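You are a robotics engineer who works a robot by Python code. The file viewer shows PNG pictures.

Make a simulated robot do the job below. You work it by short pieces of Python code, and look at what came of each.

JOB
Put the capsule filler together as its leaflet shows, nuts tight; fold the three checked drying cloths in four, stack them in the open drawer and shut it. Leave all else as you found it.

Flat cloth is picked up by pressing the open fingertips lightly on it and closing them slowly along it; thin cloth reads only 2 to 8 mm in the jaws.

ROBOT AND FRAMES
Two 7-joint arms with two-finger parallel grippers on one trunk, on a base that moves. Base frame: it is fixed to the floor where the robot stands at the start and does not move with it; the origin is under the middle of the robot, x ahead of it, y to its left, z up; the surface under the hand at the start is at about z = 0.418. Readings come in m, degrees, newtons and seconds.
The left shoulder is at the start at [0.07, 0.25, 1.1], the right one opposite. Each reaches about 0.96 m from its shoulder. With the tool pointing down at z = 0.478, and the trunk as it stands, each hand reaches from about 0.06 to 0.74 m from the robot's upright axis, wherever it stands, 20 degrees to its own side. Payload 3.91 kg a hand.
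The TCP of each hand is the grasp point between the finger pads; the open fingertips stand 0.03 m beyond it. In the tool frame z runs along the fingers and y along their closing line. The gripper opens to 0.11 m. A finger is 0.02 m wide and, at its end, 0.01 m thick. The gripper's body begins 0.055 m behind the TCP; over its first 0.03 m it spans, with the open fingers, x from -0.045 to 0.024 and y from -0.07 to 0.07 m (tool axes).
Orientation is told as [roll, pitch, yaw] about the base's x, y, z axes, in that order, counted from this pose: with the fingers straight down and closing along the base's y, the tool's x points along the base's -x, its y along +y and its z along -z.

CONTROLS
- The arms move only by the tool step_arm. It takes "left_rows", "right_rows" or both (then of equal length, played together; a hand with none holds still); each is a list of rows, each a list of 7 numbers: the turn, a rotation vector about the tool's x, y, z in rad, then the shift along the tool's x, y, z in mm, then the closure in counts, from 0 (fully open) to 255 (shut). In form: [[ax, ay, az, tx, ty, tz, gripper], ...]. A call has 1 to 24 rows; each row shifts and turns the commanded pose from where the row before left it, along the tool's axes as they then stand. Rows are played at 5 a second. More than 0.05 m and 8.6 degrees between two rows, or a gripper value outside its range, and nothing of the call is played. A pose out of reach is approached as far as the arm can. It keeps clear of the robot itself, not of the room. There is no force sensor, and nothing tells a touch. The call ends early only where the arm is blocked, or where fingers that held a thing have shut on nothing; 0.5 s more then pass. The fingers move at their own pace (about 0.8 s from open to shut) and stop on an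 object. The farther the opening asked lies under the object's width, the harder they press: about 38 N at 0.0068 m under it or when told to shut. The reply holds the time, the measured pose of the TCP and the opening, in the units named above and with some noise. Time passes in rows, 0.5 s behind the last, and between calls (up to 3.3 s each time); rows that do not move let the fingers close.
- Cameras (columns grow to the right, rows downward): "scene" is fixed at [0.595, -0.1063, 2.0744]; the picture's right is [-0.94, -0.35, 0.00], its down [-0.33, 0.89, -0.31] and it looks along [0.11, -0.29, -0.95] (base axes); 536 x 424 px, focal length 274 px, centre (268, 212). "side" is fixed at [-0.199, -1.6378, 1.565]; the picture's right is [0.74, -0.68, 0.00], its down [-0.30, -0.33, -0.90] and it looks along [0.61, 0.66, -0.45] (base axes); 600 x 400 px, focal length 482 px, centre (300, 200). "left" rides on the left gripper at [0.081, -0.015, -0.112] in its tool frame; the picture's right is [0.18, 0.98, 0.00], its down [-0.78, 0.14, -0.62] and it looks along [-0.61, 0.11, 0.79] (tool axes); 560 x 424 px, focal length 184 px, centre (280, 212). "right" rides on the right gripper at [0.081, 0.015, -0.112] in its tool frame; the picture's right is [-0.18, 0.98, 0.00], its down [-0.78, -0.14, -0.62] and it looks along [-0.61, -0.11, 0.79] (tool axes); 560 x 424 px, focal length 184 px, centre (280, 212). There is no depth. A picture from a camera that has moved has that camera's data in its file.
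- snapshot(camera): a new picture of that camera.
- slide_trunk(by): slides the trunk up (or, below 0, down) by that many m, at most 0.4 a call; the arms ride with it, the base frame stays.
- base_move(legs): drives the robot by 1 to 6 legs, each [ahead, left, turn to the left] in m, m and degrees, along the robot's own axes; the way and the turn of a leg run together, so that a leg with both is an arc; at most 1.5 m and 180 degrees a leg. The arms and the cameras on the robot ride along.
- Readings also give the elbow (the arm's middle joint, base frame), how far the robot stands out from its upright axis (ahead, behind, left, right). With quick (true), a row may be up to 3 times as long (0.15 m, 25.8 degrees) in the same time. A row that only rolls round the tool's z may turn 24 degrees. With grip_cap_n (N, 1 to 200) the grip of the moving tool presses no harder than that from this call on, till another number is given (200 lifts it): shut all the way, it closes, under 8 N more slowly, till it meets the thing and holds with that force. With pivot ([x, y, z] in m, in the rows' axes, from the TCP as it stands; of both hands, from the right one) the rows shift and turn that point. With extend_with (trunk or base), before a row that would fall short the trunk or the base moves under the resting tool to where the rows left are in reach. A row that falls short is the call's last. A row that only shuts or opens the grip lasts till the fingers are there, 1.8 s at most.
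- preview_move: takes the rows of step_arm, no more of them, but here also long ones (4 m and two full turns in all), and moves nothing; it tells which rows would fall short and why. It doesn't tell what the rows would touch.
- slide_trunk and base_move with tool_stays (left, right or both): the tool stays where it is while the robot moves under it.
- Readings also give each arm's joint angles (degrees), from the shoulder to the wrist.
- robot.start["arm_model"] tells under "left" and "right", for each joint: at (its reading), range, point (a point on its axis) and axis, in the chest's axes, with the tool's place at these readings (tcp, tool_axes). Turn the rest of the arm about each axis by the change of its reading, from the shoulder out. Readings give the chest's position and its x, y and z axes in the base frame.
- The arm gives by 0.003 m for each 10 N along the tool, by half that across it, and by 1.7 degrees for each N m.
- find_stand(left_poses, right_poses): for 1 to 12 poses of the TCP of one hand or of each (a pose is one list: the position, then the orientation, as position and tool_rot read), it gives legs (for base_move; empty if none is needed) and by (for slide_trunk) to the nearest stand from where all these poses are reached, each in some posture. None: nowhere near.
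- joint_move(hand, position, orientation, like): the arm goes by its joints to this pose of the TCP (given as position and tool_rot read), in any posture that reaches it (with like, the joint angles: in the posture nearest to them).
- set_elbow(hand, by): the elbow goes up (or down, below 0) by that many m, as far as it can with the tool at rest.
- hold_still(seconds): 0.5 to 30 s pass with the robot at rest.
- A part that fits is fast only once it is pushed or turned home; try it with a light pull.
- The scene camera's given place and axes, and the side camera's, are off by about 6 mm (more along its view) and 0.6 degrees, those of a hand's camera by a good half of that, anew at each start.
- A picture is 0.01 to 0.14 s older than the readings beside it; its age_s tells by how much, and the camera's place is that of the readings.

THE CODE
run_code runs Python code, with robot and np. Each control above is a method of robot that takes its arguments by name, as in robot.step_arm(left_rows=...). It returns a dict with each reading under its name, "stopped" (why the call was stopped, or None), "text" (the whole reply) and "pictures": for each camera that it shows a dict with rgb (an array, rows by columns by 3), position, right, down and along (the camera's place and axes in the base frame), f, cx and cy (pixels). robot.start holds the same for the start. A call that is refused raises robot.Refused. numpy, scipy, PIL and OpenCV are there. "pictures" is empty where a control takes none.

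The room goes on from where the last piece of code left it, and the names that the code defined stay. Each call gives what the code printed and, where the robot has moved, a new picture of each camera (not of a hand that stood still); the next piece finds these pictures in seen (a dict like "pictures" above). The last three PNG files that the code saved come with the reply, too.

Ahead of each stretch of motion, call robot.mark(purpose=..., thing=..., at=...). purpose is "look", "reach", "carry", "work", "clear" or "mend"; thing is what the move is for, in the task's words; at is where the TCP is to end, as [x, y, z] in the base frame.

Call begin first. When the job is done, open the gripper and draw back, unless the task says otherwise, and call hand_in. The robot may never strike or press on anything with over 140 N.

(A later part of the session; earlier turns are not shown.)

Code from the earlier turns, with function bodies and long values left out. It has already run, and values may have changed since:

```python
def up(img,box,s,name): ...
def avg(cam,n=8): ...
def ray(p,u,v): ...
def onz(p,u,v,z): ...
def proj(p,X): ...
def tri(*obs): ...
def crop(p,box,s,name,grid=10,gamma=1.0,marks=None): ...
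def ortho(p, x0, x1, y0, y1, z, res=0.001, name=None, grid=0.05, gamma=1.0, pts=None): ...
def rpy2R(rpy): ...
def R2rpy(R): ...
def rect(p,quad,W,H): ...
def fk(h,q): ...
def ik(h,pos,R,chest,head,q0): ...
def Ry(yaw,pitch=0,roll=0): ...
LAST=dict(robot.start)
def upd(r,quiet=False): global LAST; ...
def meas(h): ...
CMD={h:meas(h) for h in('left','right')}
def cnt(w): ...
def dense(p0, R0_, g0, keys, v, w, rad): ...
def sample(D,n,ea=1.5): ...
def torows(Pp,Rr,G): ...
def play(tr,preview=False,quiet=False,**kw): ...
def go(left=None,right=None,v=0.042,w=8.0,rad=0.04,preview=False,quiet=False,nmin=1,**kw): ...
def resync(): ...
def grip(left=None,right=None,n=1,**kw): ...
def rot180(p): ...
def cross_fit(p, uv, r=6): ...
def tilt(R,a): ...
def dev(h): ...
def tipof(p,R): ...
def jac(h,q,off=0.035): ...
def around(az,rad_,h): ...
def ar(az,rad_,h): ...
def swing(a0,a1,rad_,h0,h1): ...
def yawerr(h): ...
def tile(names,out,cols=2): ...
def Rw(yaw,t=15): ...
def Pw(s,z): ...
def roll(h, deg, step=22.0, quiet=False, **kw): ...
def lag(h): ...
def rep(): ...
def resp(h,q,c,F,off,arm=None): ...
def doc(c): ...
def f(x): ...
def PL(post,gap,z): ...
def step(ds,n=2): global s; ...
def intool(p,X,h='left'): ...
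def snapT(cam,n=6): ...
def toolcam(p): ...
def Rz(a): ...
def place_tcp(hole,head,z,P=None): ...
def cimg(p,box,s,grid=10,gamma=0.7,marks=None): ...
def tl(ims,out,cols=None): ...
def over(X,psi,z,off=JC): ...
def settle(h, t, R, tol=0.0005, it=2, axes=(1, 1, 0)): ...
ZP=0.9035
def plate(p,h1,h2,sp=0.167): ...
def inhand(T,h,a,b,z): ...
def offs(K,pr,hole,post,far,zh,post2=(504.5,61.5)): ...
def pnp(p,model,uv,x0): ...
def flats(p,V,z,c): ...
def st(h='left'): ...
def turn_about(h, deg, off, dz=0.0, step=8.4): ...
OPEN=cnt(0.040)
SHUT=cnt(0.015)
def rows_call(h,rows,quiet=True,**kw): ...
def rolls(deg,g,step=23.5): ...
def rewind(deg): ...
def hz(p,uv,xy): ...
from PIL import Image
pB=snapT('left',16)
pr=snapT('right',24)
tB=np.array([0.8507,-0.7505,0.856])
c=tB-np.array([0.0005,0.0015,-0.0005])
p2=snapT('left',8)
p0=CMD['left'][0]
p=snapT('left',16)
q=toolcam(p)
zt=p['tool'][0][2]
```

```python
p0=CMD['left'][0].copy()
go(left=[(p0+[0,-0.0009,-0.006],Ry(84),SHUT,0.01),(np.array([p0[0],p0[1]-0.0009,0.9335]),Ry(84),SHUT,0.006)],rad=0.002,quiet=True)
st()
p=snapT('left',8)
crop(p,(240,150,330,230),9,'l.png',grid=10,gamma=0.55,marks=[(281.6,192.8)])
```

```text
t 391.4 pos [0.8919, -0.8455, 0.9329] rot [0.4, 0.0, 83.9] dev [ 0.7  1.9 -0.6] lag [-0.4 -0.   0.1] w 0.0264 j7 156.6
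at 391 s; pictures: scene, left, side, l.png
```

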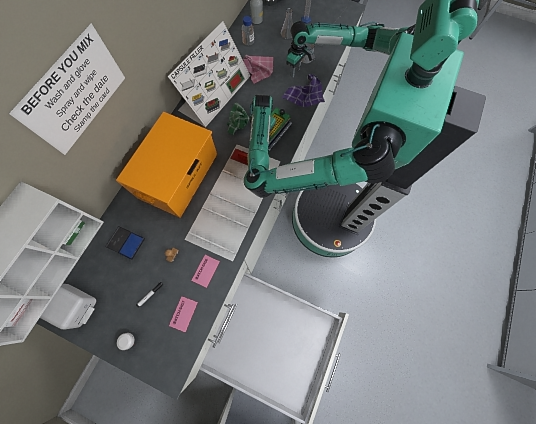

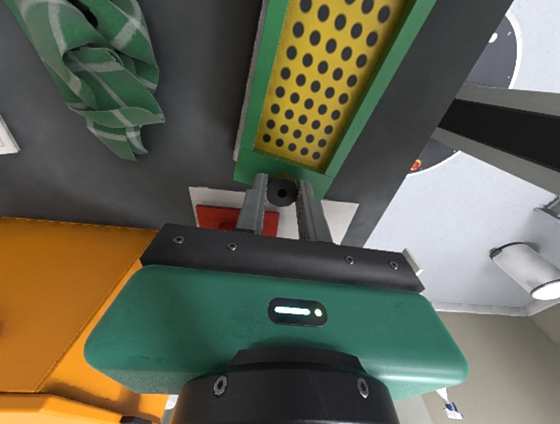

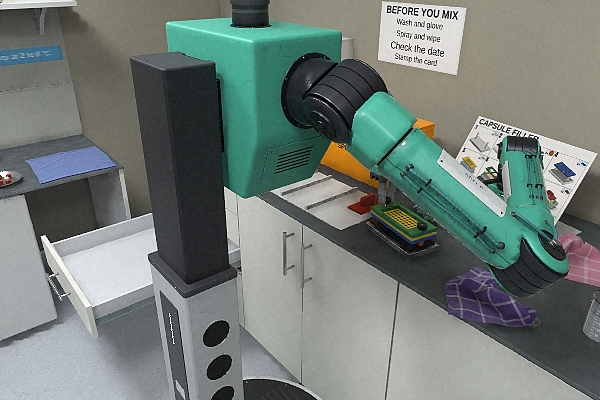

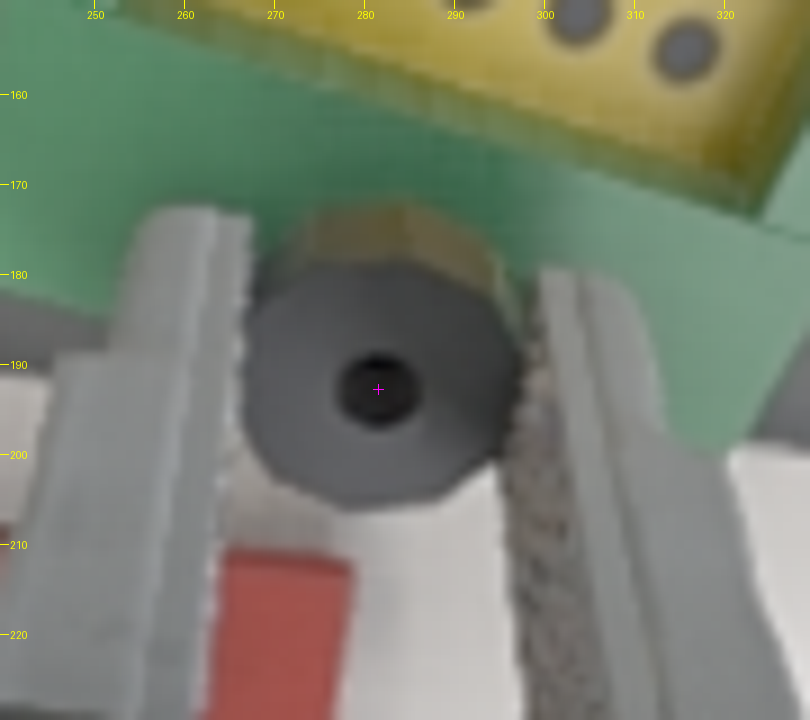

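```python
robot.mark(purpose='work',thing='nut B',at=[0.8915,-0.8455,0.926])
rows_call('left',[[0,0,0,0,0,3.5,SHUT],[0,0,0,0,0,3.0,SHUT]])
st()
rows_call('left',rolls(-324,SHUT)); st()
p=snapT('left',8)
crop(p,(240,150,330,230),9,'l.png',grid=10,gamma=0.55,marks=[(281.6,192.8)])
```

```text
t 391.9 pos [0.8916, -0.8454, 0.9288] rot [0.3, 0.0, 83.9] dev [0.4 2.  1.8] lag [-0.3 -0.   0.1] w 0.0261 j7 156.4
t 395.1 pos [0.892, -0.8459, 0.9283] rot [-0.1, -0.3, 119.8] dev [0.8 1.5 1.3] lag [ 0.1 -0.3  0.2] w 0.0261 j7 -158.9
at 395 s; pictures: scene, left, side, l.png
```

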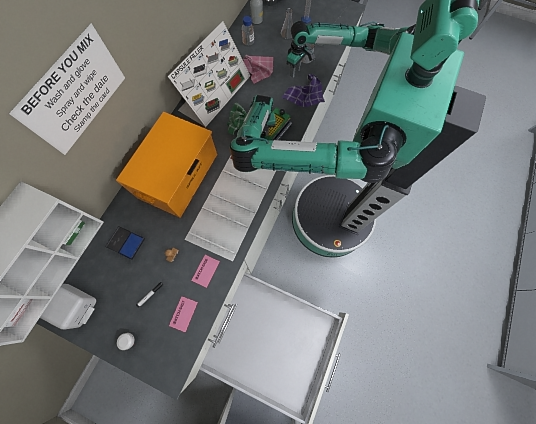

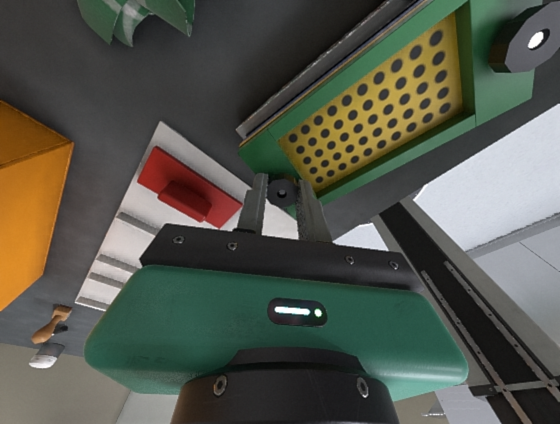

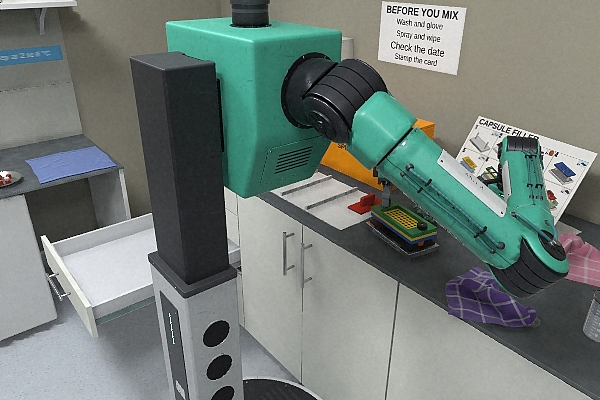

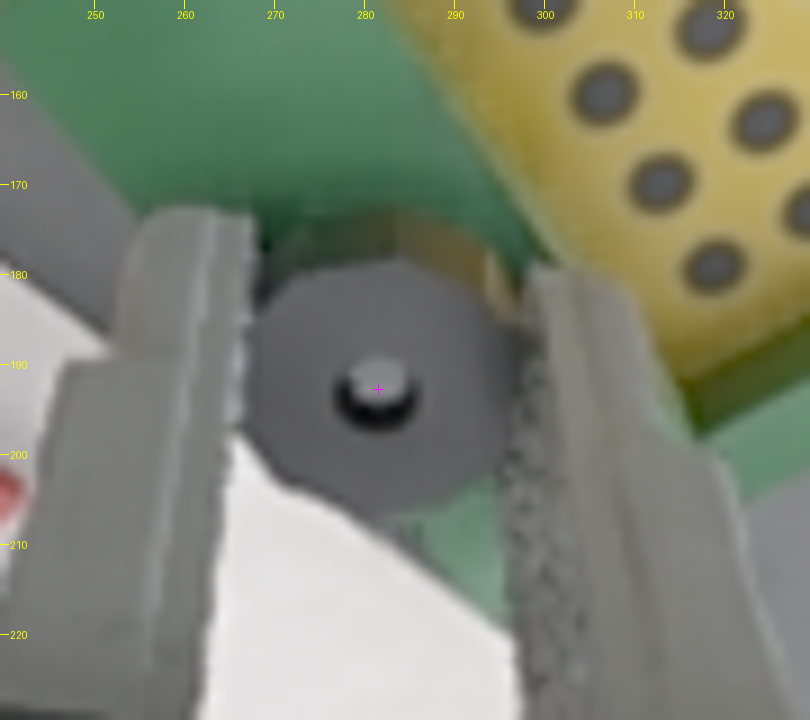

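```python
ims=[]
for k in range(2):
    r=rewind(324); st()
    p=snapT('left',4); ims.append(cimg(p,(250,160,315,220),8,grid=20,gamma=0.55,marks=[(281.6,192.8)]))
    if r['stopped'] or LAST['left_gripper_width']<0.022: break
    r=rows_call('left',rolls(-324,SHUT)); st()
    p=snapT('left',4); ims.append(cimg(p,(250,160,315,220),8,grid=20,gamma=0.55,marks=[(281.6,192.8)]))
    if r['stopped'] or abs(lag('left')[2])>0.7: break
tl(ims,'l.png',2)
```

```text
t 399.4 pos [0.8915, -0.8459, 0.9266] rot [0.1, 0.2, 84.0] dev [ 0.3  1.5 -0.4] lag [-0.1  0.2  0. ] w 0.0273 j7 157.0
t 402.7 pos [0.8924, -0.8461, 0.9262] rot [0.1, -0.1, 119.8] dev [ 1.2  1.3 -0.8] lag [-0.1 -0.1  0.2] w 0.027 j7 -158.9
t 407.0 pos [0.8917, -0.8455, 0.9265] rot [0.3, 0.1, 83.9] dev [ 0.5  1.9 -0.5] lag [-0.3  0.1  0.1] w 0.0276 j7 156.9
t 410.3 pos [0.8921, -0.8458, 0.926] rot [0.0, 0.0, 119.7] dev [ 0.9  1.6 -1. ] lag [0.  0.  0.3] w 0.0276 j7 -158.7
at 410 s; pictures: scene, side, l.png
```

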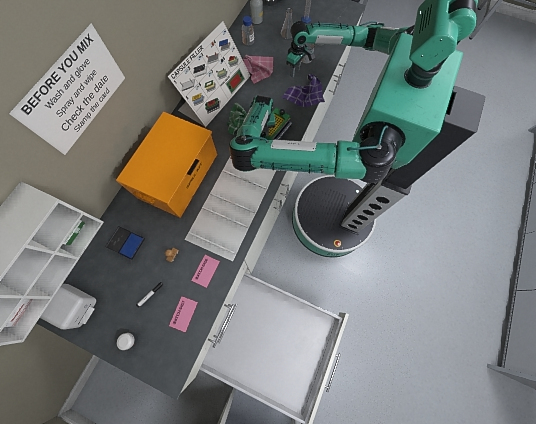

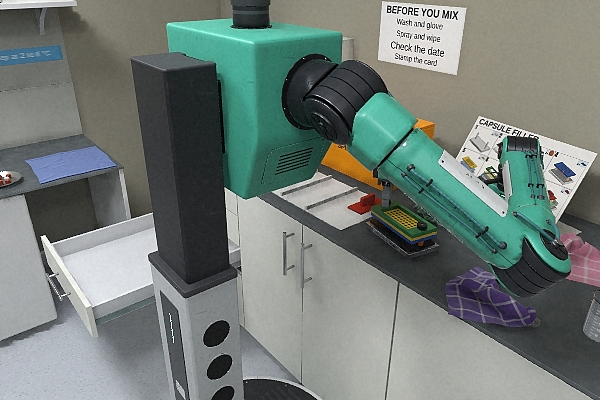

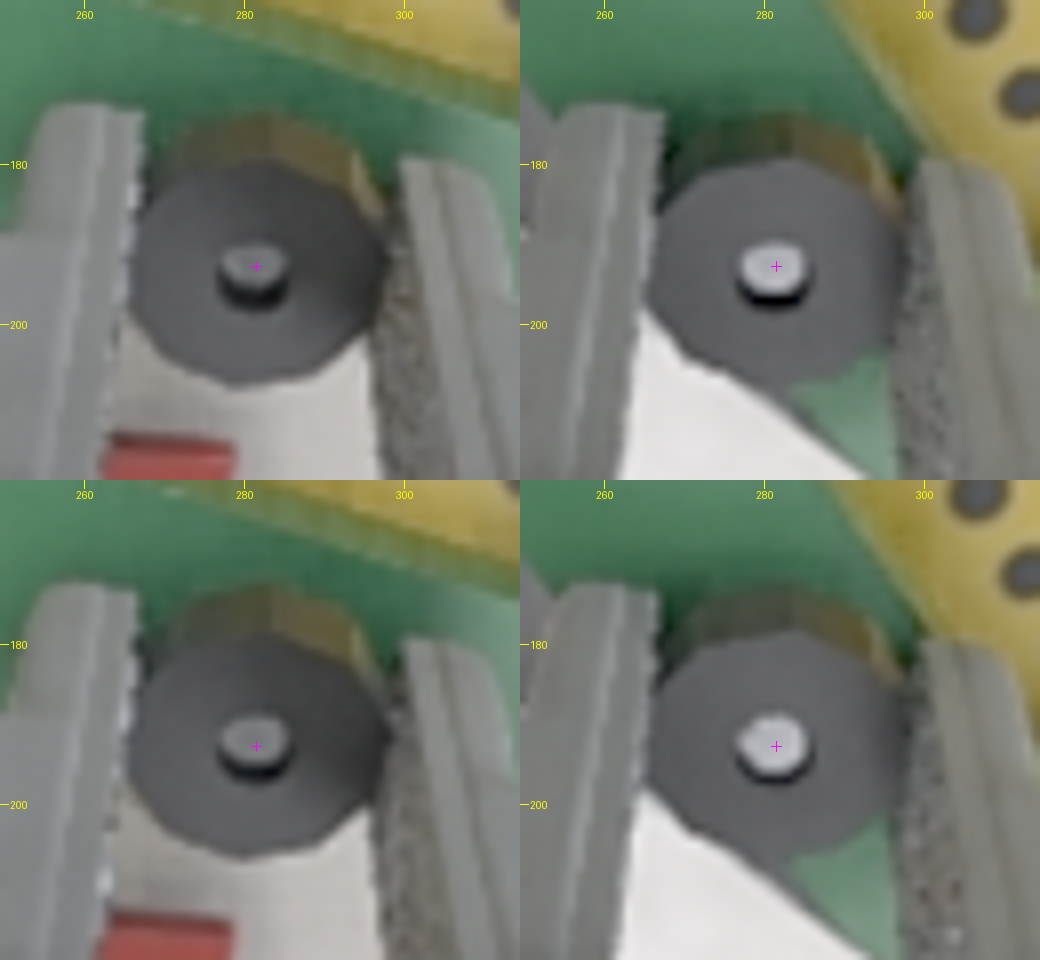

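```python
r=rewind(216); st()
r=rows_call('left',rolls(-84,SHUT,21)); st()
ims=[]
p=snapT('left',4); ims.append(cimg(p,(250,160,315,220),6,grid=20,gamma=0.55,marks=[(281.6,192.8)]))
tot=972+84
for k in range(5):
    r=rows_call('left',rolls(-14,SHUT,7)); tot+=14; print(tot,end=' '); st()
    p=snapT('left',4); ims.append(cimg(p,(250,160,315,220),6,grid=20,gamma=0.55,marks=[(281.6,192.8)]))
    if r['stopped'] or abs(lag('left')[2])>0.8: break
tl(ims,'l.png',3)
```

```text
t 413.7 pos [0.8916, -0.8456, 0.9268] rot [-0.2, 0.1, -23.8] dev [ 0.4  1.8 -0.2] lag [ 0.2  0.1 -0.2] w 0.027 j7 53.8
t 415.0 pos [0.8922, -0.8455, 0.9267] rot [-0.2, -0.2, -108.3] dev [ 1.   1.9 -0.3] lag [ 0.2 -0.2  0.3] w 0.027 j7 -28.8
1070 t 415.7 pos [0.8924, -0.8456, 0.9266] rot [-0.1, -0.2, -122.0] dev [ 1.2  1.8 -0.4] lag [ 0.1 -0.2  0. ] w 0.027 j7 -42.3
1084 t 416.4 pos [0.8925, -0.8458, 0.9266] rot [-0.2, 0.0, -136.1] dev [ 1.3  1.6 -0.4] lag [0.2 0.  0.1] w 0.027 j7 -55.9
1098 t 417.2 pos [0.8918, -0.8461, 0.9264] rot [-0.2, -0.1, -149.6] dev [ 0.6  1.3 -0.6] lag [ 0.2 -0.1 -0.4] w 0.0267 j7 -69.3
1112 t 417.9 pos [0.8924, -0.8459, 0.9263] rot [0.2, -0.3, -163.7] dev [ 1.2  1.5 -0.7] lag [-0.2 -0.3 -0.3] w 0.0261 j7 -83.2
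1126 t 418.6 pos [0.8921, -0.846, 0.9263] rot [0.1, -0.1, -177.1] dev [ 0.9  1.4 -0.7] lag [-0.1 -0.1 -0.9] w 0.0258 j7 -96.3
at 419 s; pictures: scene, left, side, l.png
```

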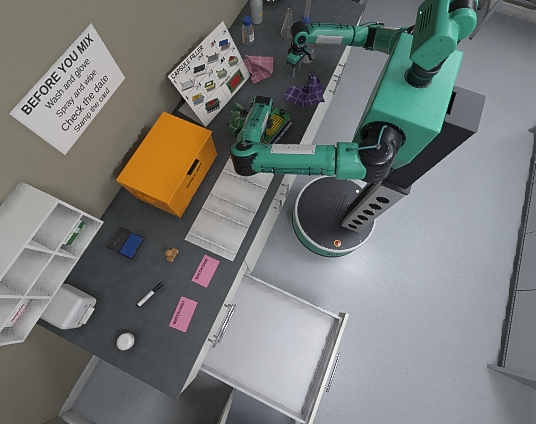

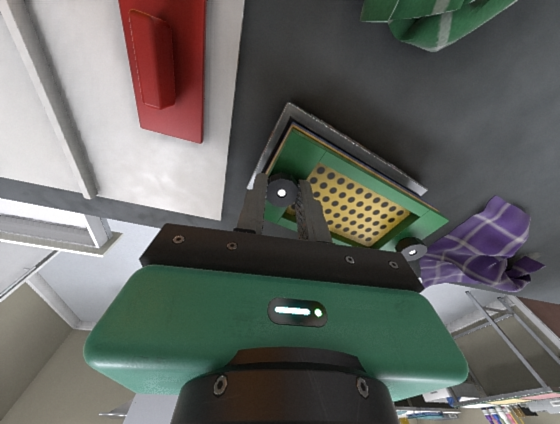

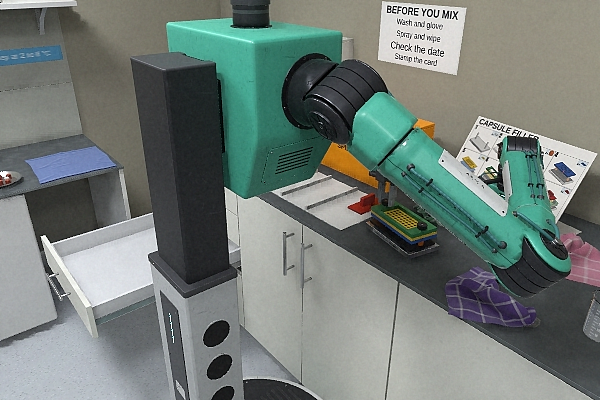

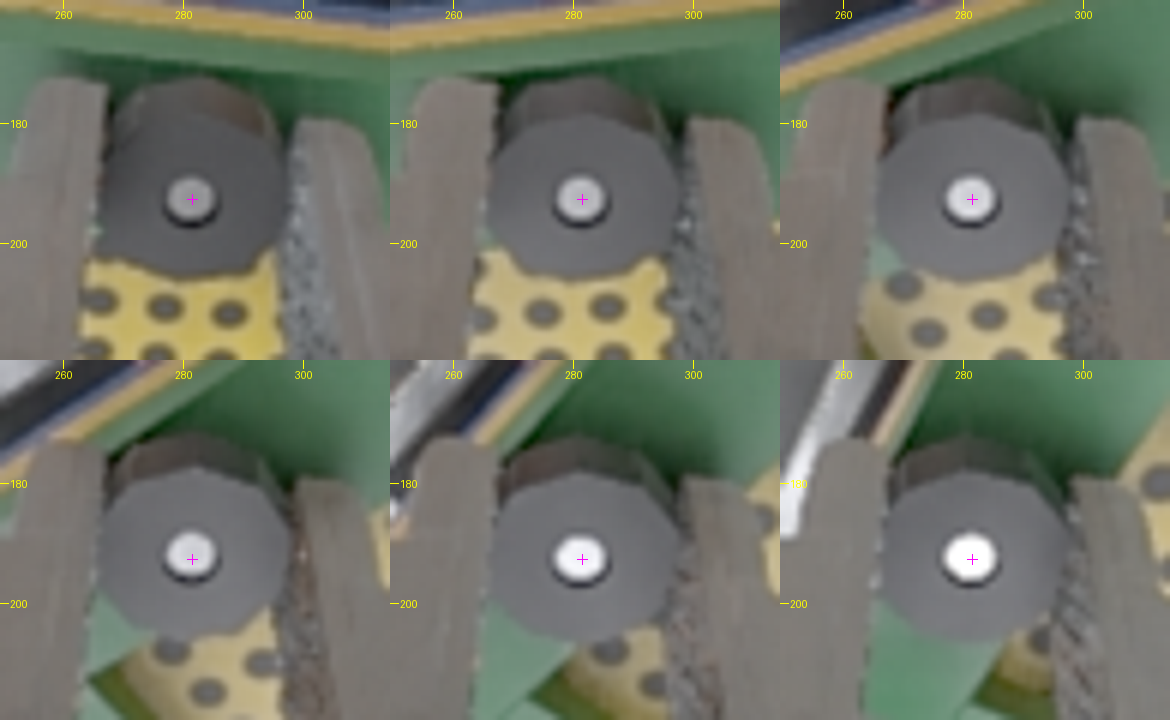

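```python
ims=[]
def nutview(p):
    ortho(p,0.862,0.922,-0.875,-0.815,0.9055,res=0.00015,name='a.png',grid=0.01,gamma=0.5); return Image.open('a.png').copy()
ims.append(nutview(snapT('left',6)))
for k in range(3):
    r=rows_call('left',rolls(-10,SHUT,5)); tot+=10; print(tot,end=' '); st()
    ims.append(nutview(snapT('left',6)))
    if r['stopped']: break
tl(ims,'l.png',2)
```

```text
1136 t 419.5 pos [0.892, -0.846, 0.9263] rot [0.2, -0.1, 172.9] dev [ 0.8  1.4 -0.7] lag [-0.2 -0.1 -0.9] w 0.0258 j7 -106.2
1146 t 420.2 pos [0.8919, -0.8459, 0.9263] rot [0.2, -0.1, 163.2] dev [ 0.7  1.5 -0.7] lag [-0.2 -0.1 -1.2] w 0.0261 j7 -115.8
1156 t 420.9 pos [0.892, -0.846, 0.9263] rot [0.1, -0.3, 153.7] dev [ 0.8  1.4 -0.7] lag [-0.1 -0.3 -1.7] w 0.0261 j7 -125.4
at 421 s; pictures: scene, left, side, a.png, l.png
```

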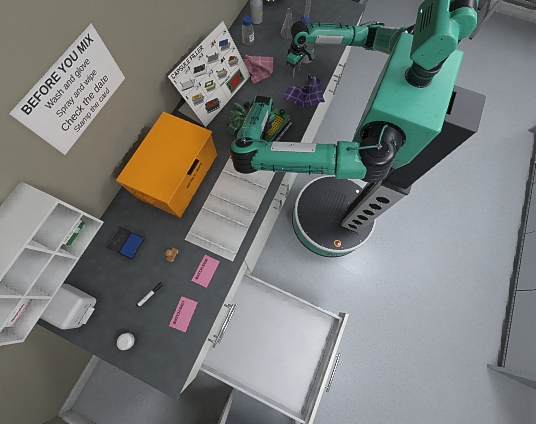

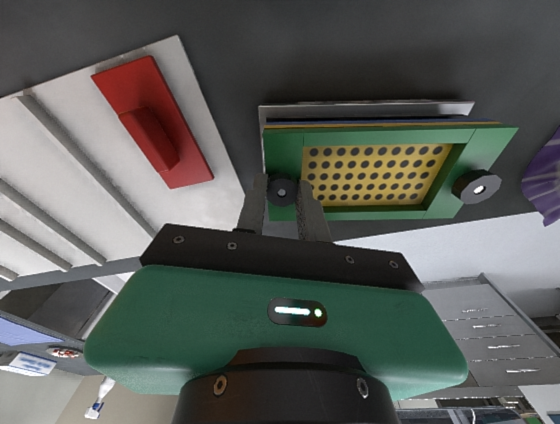

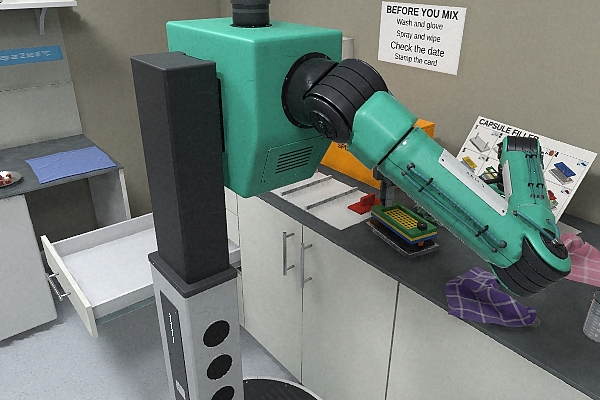

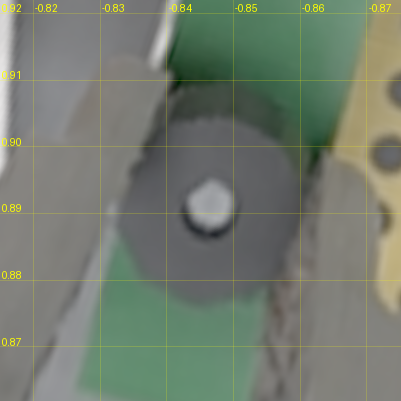

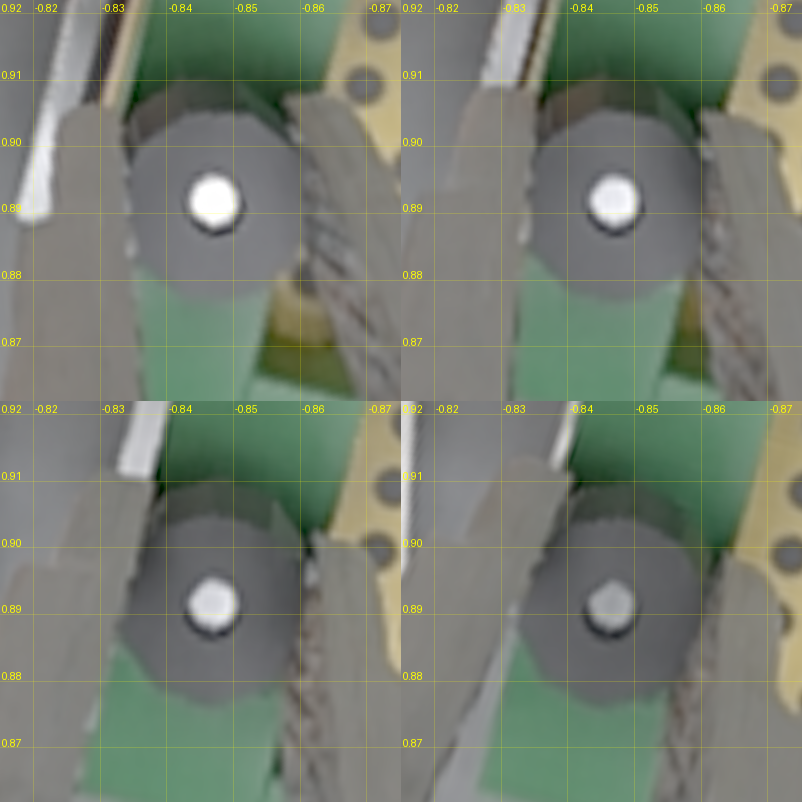

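```python
from PIL import ImageDraw
out=[]
for im in ims:
    a=np.asarray(im).astype(float)[80:330,90:340]
    g=a.mean(2); lo,hi=np.percentile(g,[1,80]); 
    a=np.clip((a-lo)/(hi-lo),0,1)*255
    I=Image.fromarray(a.astype('uint8')).resize((625,625),Image.BICUBIC); out.append(I)
tl(out,'l.png',2)
pr2=snapT('right',16)
ortho(pr2,0.79,0.91,-1.05,-0.95,0.890,res=0.0002,name='a.png',grid=0.01,gamma=0.6)
ortho(pr,0.79,0.91,-1.05,-0.95,0.890,res=0.0002,name='b.png',grid=0.01,gamma=0.6)
tl([Image.open('b.png'),Image.open('a.png')],'r.png')
```

```text
at 421 s; pictures: a.png, b.png, r.png
```

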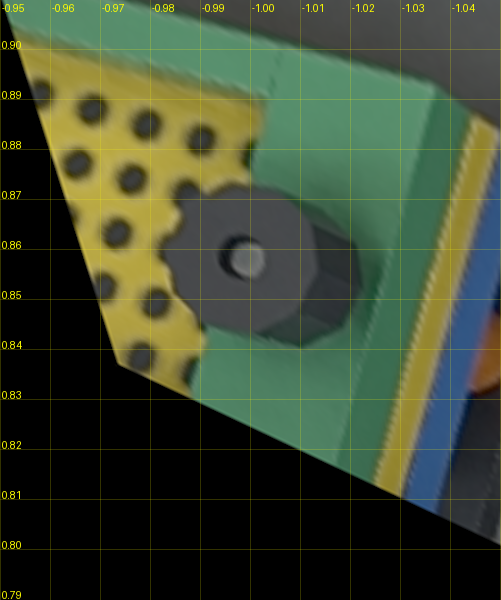

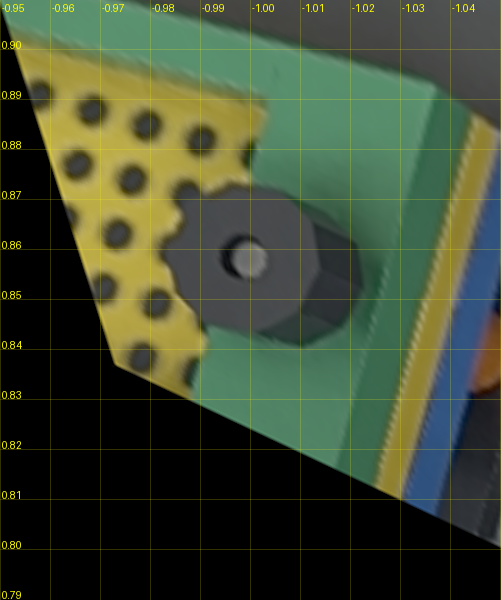

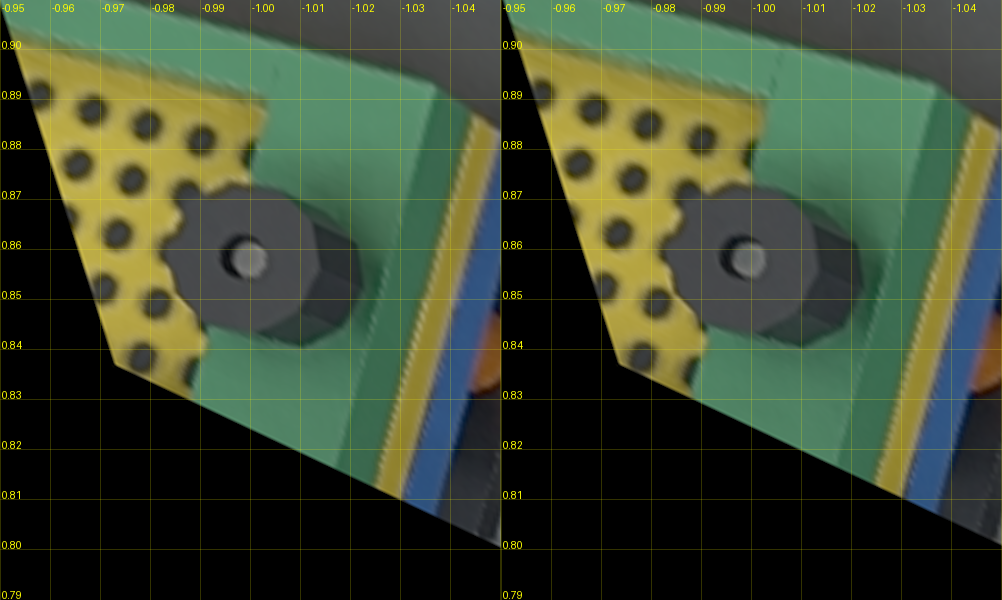

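View l.png

```text
The path l.png is not an absolute path, it should start with `/`. Maybe you meant /l.png?
```

```python
tl(out,'l.png',2)
import os; print(os.getcwd())
```

```text
/workdir/runs/start0
at 421 s; pictures: l.png
```

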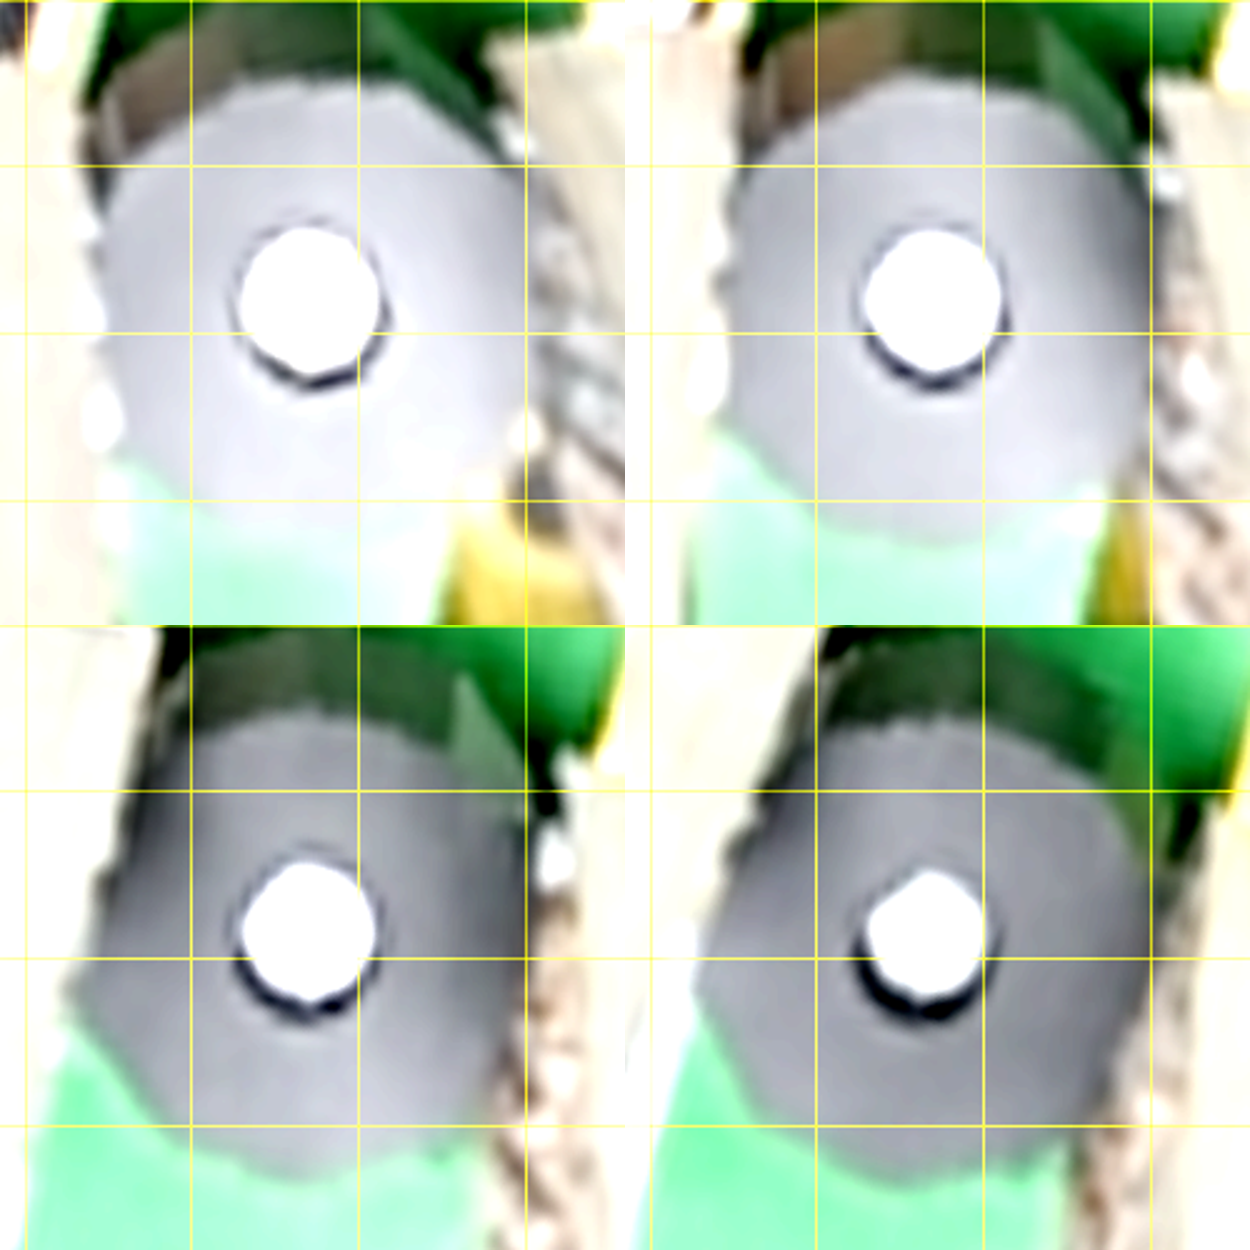

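```python
ims=[nutview(snapT('left',8))]
for k in range(2):
    r=rows_call('left',rolls(-12,SHUT,6)); tot+=12; print(tot,end=' '); st()
    ims.append(nutview(snapT('left',8)))
    if r['stopped']: break
out=[]
for im in ims:
    a=np.asarray(im).astype(float)[80:330,90:340]
    g=a.mean(2); lo,hi=np.percentile(g,[1,92]); 
    a=np.clip((a-lo)/(hi-lo),0,1)*255
    out.append(Image.fromarray(a.astype('uint8')).resize((500,500),Image.BICUBIC))
pr2=snapT('right',8)
ortho(pr2,0.79,0.91,-1.05,-0.95,0.890,res=0.0002,name='a.png',grid=0.01,gamma=0.6)
tl(out,'l.png',3)
```

```text
1168 t 421.6 pos [0.8918, -0.8456, 0.9261] rot [0.2, -0.2, 140.9] dev [ 0.6  1.8 -0.9] lag [-0.2 -0.2 -0.9] w 0.0276 j7 -138.1
1180 t 422.5 pos [0.892, -0.8456, 0.9261] rot [0.1, 0.2, 128.2] dev [ 0.8  1.8 -0.9] lag [-0.1  0.2 -0.2] w 0.0276 j7 -150.3
at 422 s; pictures: scene, left, side, a.png, l.png
```

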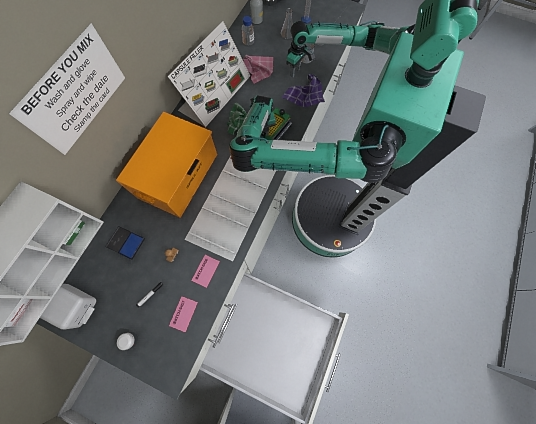

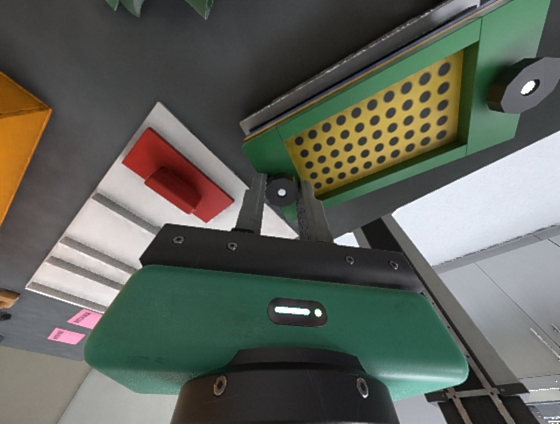

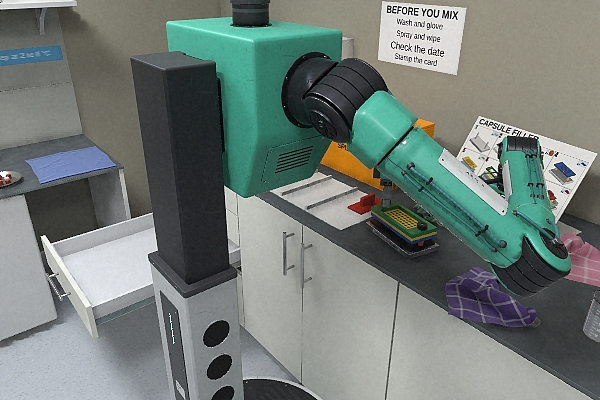

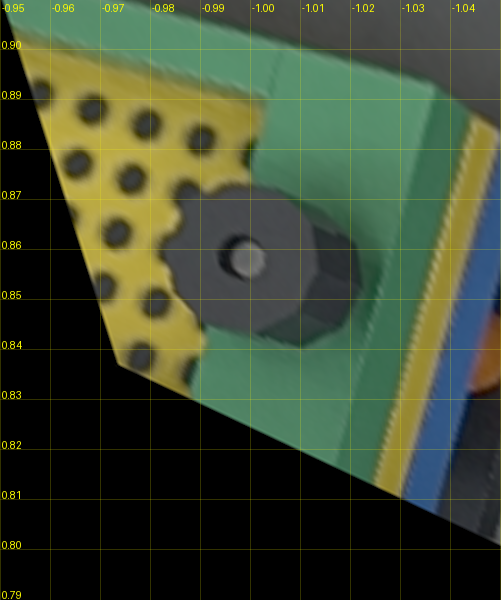

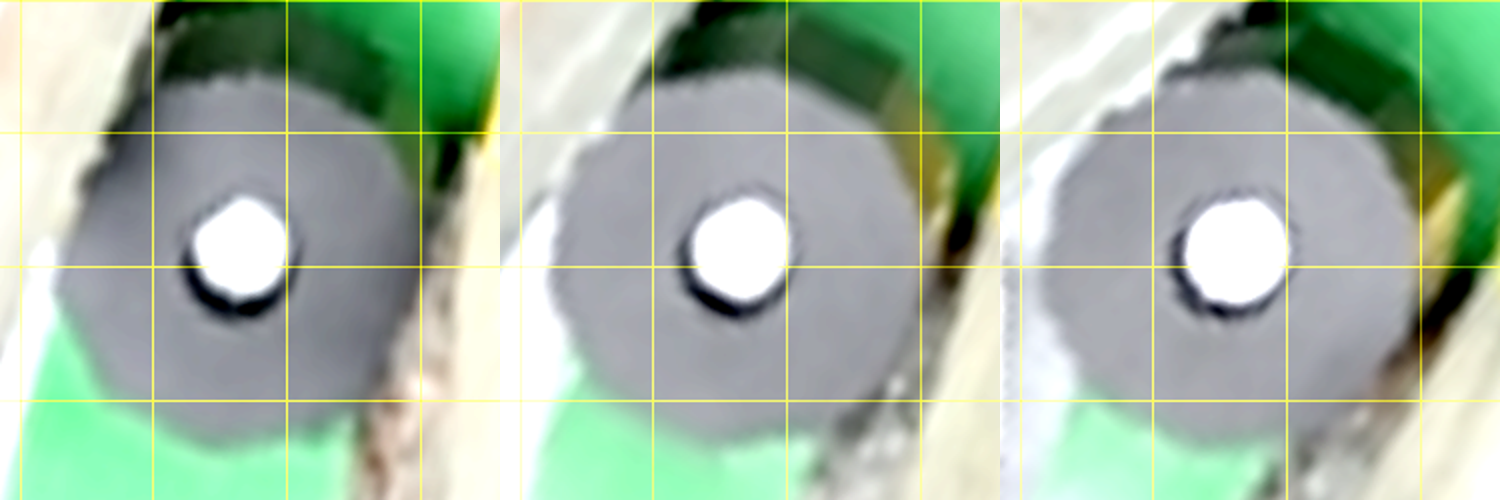

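```python
pT=snapT('left',16)
crop(pT,(100,110,260,240),7,'l.png',grid=10,gamma=0.6)
crop(pT,(230,10,560,230),4,'r.png',grid=20,gamma=0.7)
crop(pB,(140,150,290,240),7,'b.png',grid=10,gamma=0.6)
```

```text
at 422 s; pictures: l.png, r.png, b.png
```

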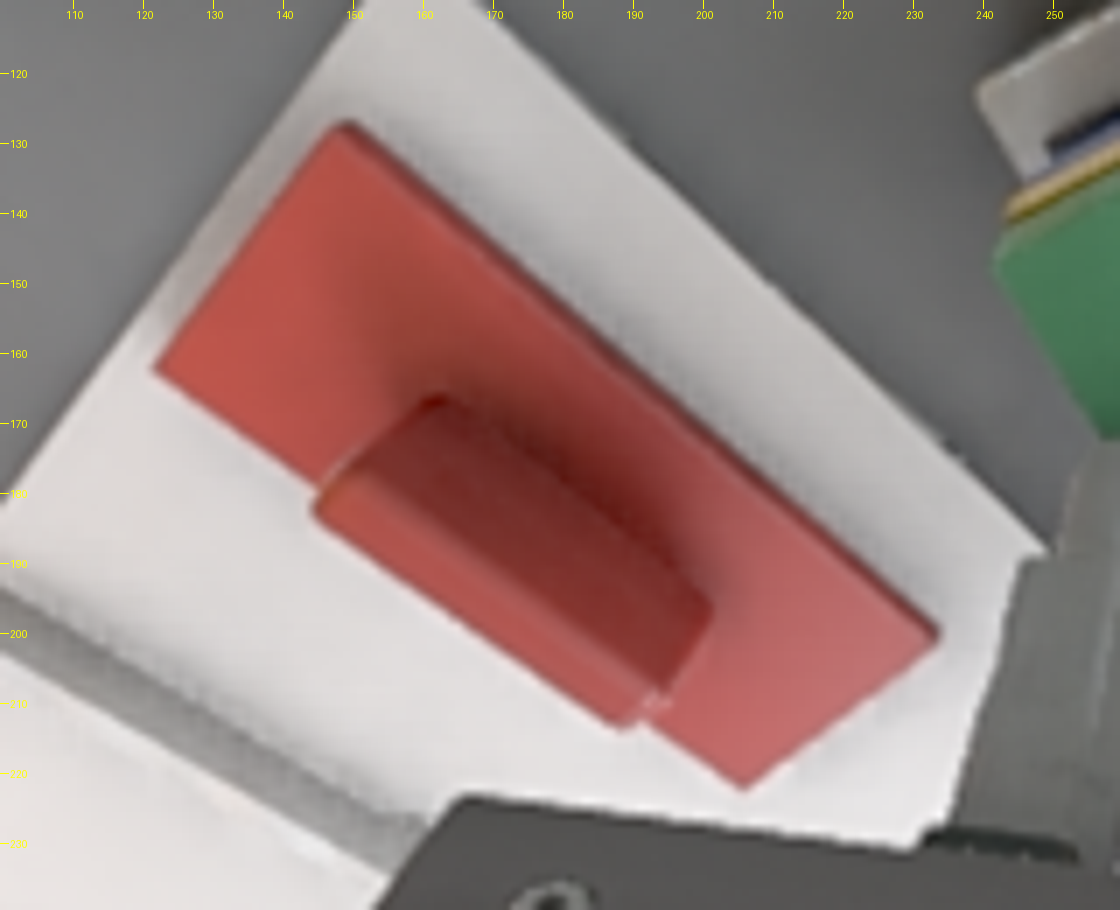

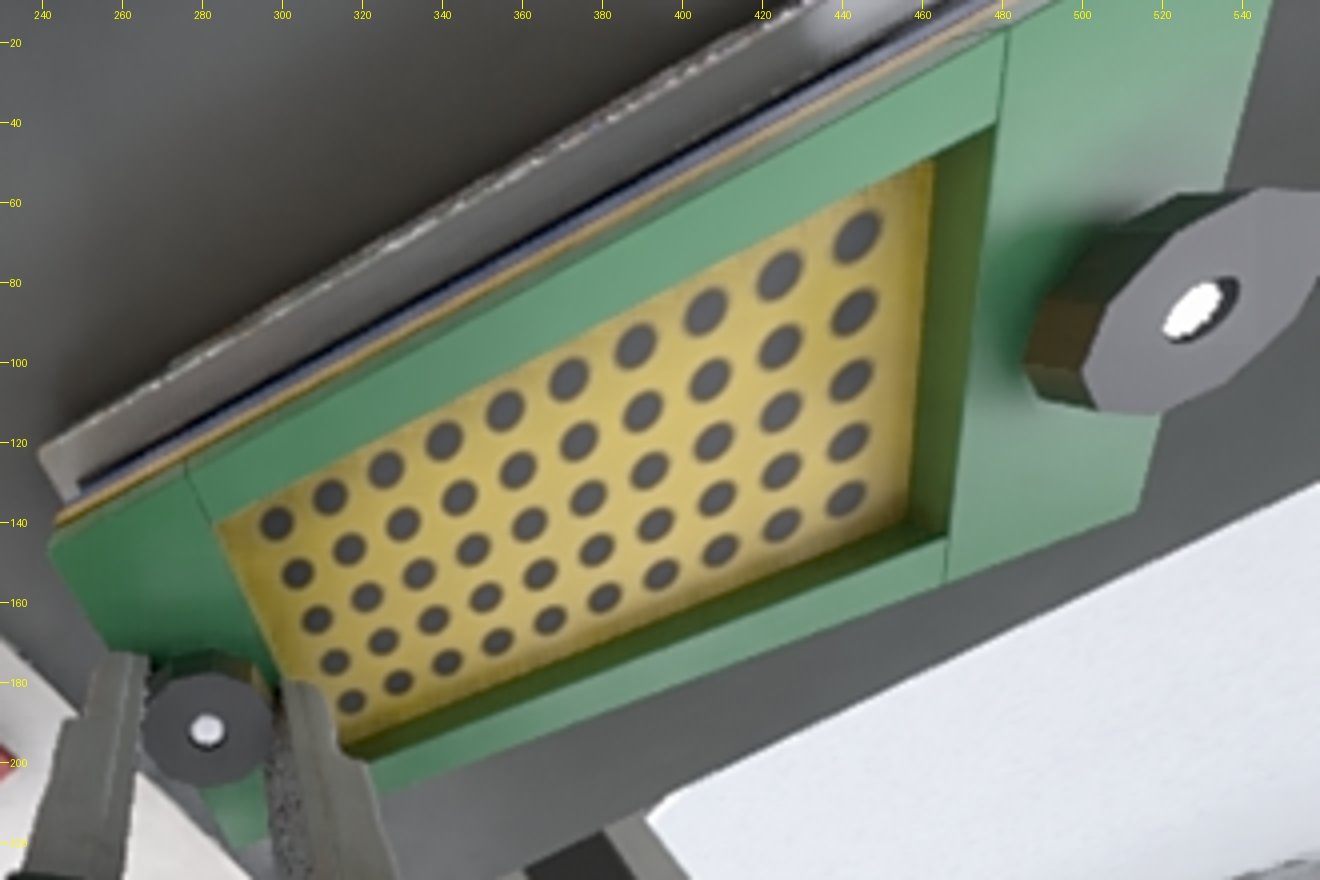

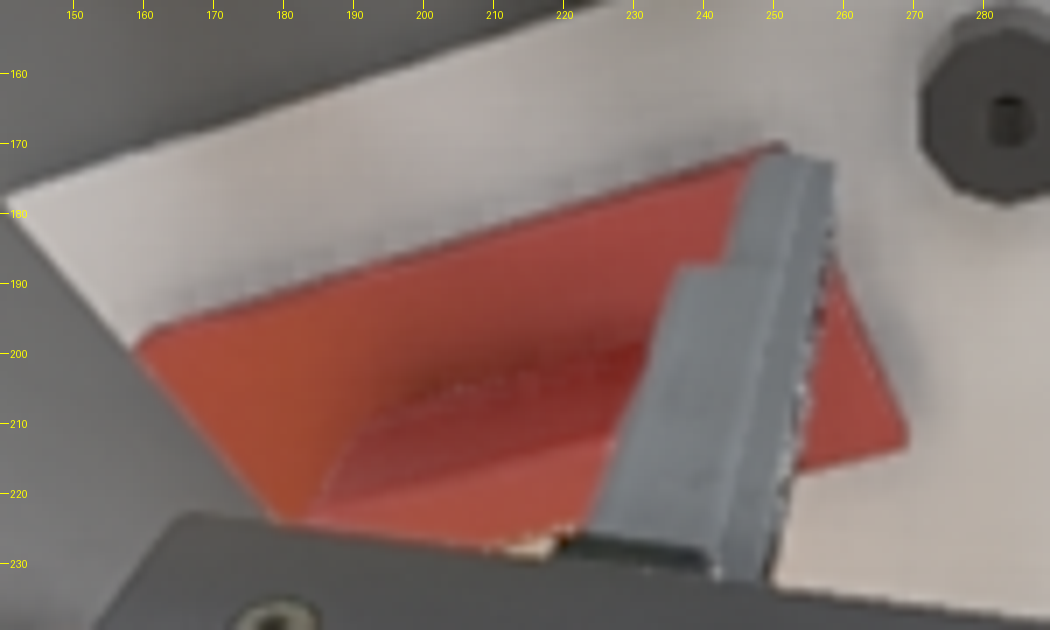

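```python
C=[(147.5,128.3),(121,162.2),(205.6,222.5),(233,201.3)]
for z in (0.825,0.827):
    Q=np.array([onz(pT,u,v,z) for u,v in C]); print(z,Q[:,:2].round(4).tolist(),Q.mean(0).round(4),[round(np.linalg.norm(Q[i]-Q[(i+1)%4]),4) for i in range(4)])
    d=Q[0]-Q[3]+Q[1]-Q[2]; print('yaw',np.degrees(np.arctan2(d[1],d[0])))
print(tri((pT,205.6,222.5),(pB,269,213)), tri((pT,147.5,128.3),(pB,158.5,199.5)))
H=[(149.5,176.5),(144,183),(188,214),(194,209)]
for z in (0.850,0.853,0.856,0.859):
    Q=np.array([onz(pT,u,v,z) for u,v in H]); print(z,Q.mean(0).round(4),[round(np.linalg.norm(Q[i]-Q[(i+1)%4]),4) for i in range(4)])
print('foot',onz(pT,162,166,0.826),onz(pT,201.3,196.3,0.826))
W=[(282.5,140.3),(478,40.5),(465.5,143)]
Q=np.array([onz(pT,u,v,0.890) for u,v in W]); print(Q,(Q[0]+Q[2])/2,np.linalg.norm(Q[0]-Q[1]),np.linalg.norm(Q[2]-Q[1])); d=Q[1]-Q[0]; print(np.degrees(np.arctan2(d[1],d[0])))
print(LAST['left_joint angles'])
```

```text
0.825 [[1.0111, -0.7588], [1.0148, -0.6965], [0.8898, -0.6907], [0.8873, -0.7531]] [ 0.9507 -0.7248  0.825 ] [np.float64(0.0624), np.float64(0.1251), np.float64(0.0624), np.float64(0.1239)]
yaw -2.6683251786722355
0.827 [[1.0105, -0.7601], [1.0143, -0.6984], [0.8904, -0.6926], [0.8879, -0.7544]] [ 0.9508 -0.7264  0.827 ] [np.float64(0.0618), np.float64(0.124), np.float64(0.0619), np.float64(0.1228)]
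yaw -2.6683251786722453
(array([ 0.8902, -0.6912,  0.826 ]), [0.0003, 0.0003]) (array([ 1.0111, -0.7586,  0.826 ]), [0.0008, 0.0008])
0.85 [ 0.9504 -0.7184  0.85  ] [np.float64(0.0129), np.float64(0.0589), np.float64(0.0131), np.float64(0.0591)]
0.853 [ 0.9505 -0.7212  0.853 ] [np.float64(0.0127), np.float64(0.0579), np.float64(0.0129), np.float64(0.0582)]
0.856 [ 0.9506 -0.7241  0.856 ] [np.float64(0.0125), np.float64(0.057), np.float64(0.0127), np.float64(0.0572)]
0.859 [ 0.9506 -0.727   0.859 ] [np.float64(0.0123), np.float64(0.0561), np.float64(0.0124), np.float64(0.0563)]
foot [ 0.9793 -0.7298  0.826 ] [ 0.9219 -0.7278  0.826 ]
[[ 0.9192 -0.8722  0.89  ]
 [ 0.8852 -0.9979  0.89  ]
 [ 0.8202 -0.9804  0.89  ]] [ 0.8697 -0.9263  0.89  ] 0.13026799964588387 0.06728631893739777
-105.1291559944243
[80.9, 18.3, -113.4, 91.6, 79.5, -64.0, -150.3]
at 422 s; pictures: none, as the robot has not moved
```

```python
print('spill kit corner',onz(pT,52,110,0.816))
robot.mark(purpose='clear',thing='nut B',at=[0.895,-0.84,0.96])
grip(left=OPEN)
robot.mark(purpose='reach',thing='red tamper',at=[0.9507,-0.7255,0.869])
p0=CMD['left'][0]
t=over((0.9507,-0.7255),177.3,0.869)-np.array([0.0005,0.0015,-0.0005])
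go(left=[(p0+[0,0,0.035],Ry(130),OPEN),((t[0]-0.01,t[1]-0.02,0.955),Ry(170),OPEN),(t+[0,0,0.035],Ry(177.3),OPEN),(t,Ry(177.3),OPEN,0.025)],rad=0.025)
p=snapT('left',8)
crop(p,(200,110,370,240),7,'l.png',grid=10,gamma=0.7)
st()
```

```text
spill kit corner [ 1.0894 -0.6949  0.816 ]
t 423.1 stopped None
  left [0.8919, -0.8452, 0.9263] [0.1, 0.0, 127.9] 0.0405 [81.0, 18.3, -113.4, 91.6, 79.6, -64.1, -150.7]
  right [0.8582, -1.221, 0.9902] [0.2, 0.3, -15.0] 0.0405 [31.1, 47.9, -35.9, 105.0, 56.6, -101.1, 46.8]
t 425.7 stopped None
  left [0.9521, -0.7241, 0.8684] [0.0, 0.0, 177.0] 0.0405 [75.6, 28.7, -112.9, 83.0, 79.2, -59.2, -119.2]
  right [0.8582, -1.2207, 0.9903] [0.2, 0.3, -15.0] 0.0405 [31.2, 48.0, -35.8, 105.1, 56.7, -101.2, 46.8]
  err left [ 0.8  1.2 -1.1] [ 0.   0.  -0.3] rows 10
t 425.7 pos [0.9521, -0.7241, 0.8684] rot [0.0, 0.0, 177.0] dev [ 0.8  1.2 -1.1] lag [0.  0.  0.3] w 0.0405 j7 -119.2
at 426 s; pictures: scene, left, side, l.png
```

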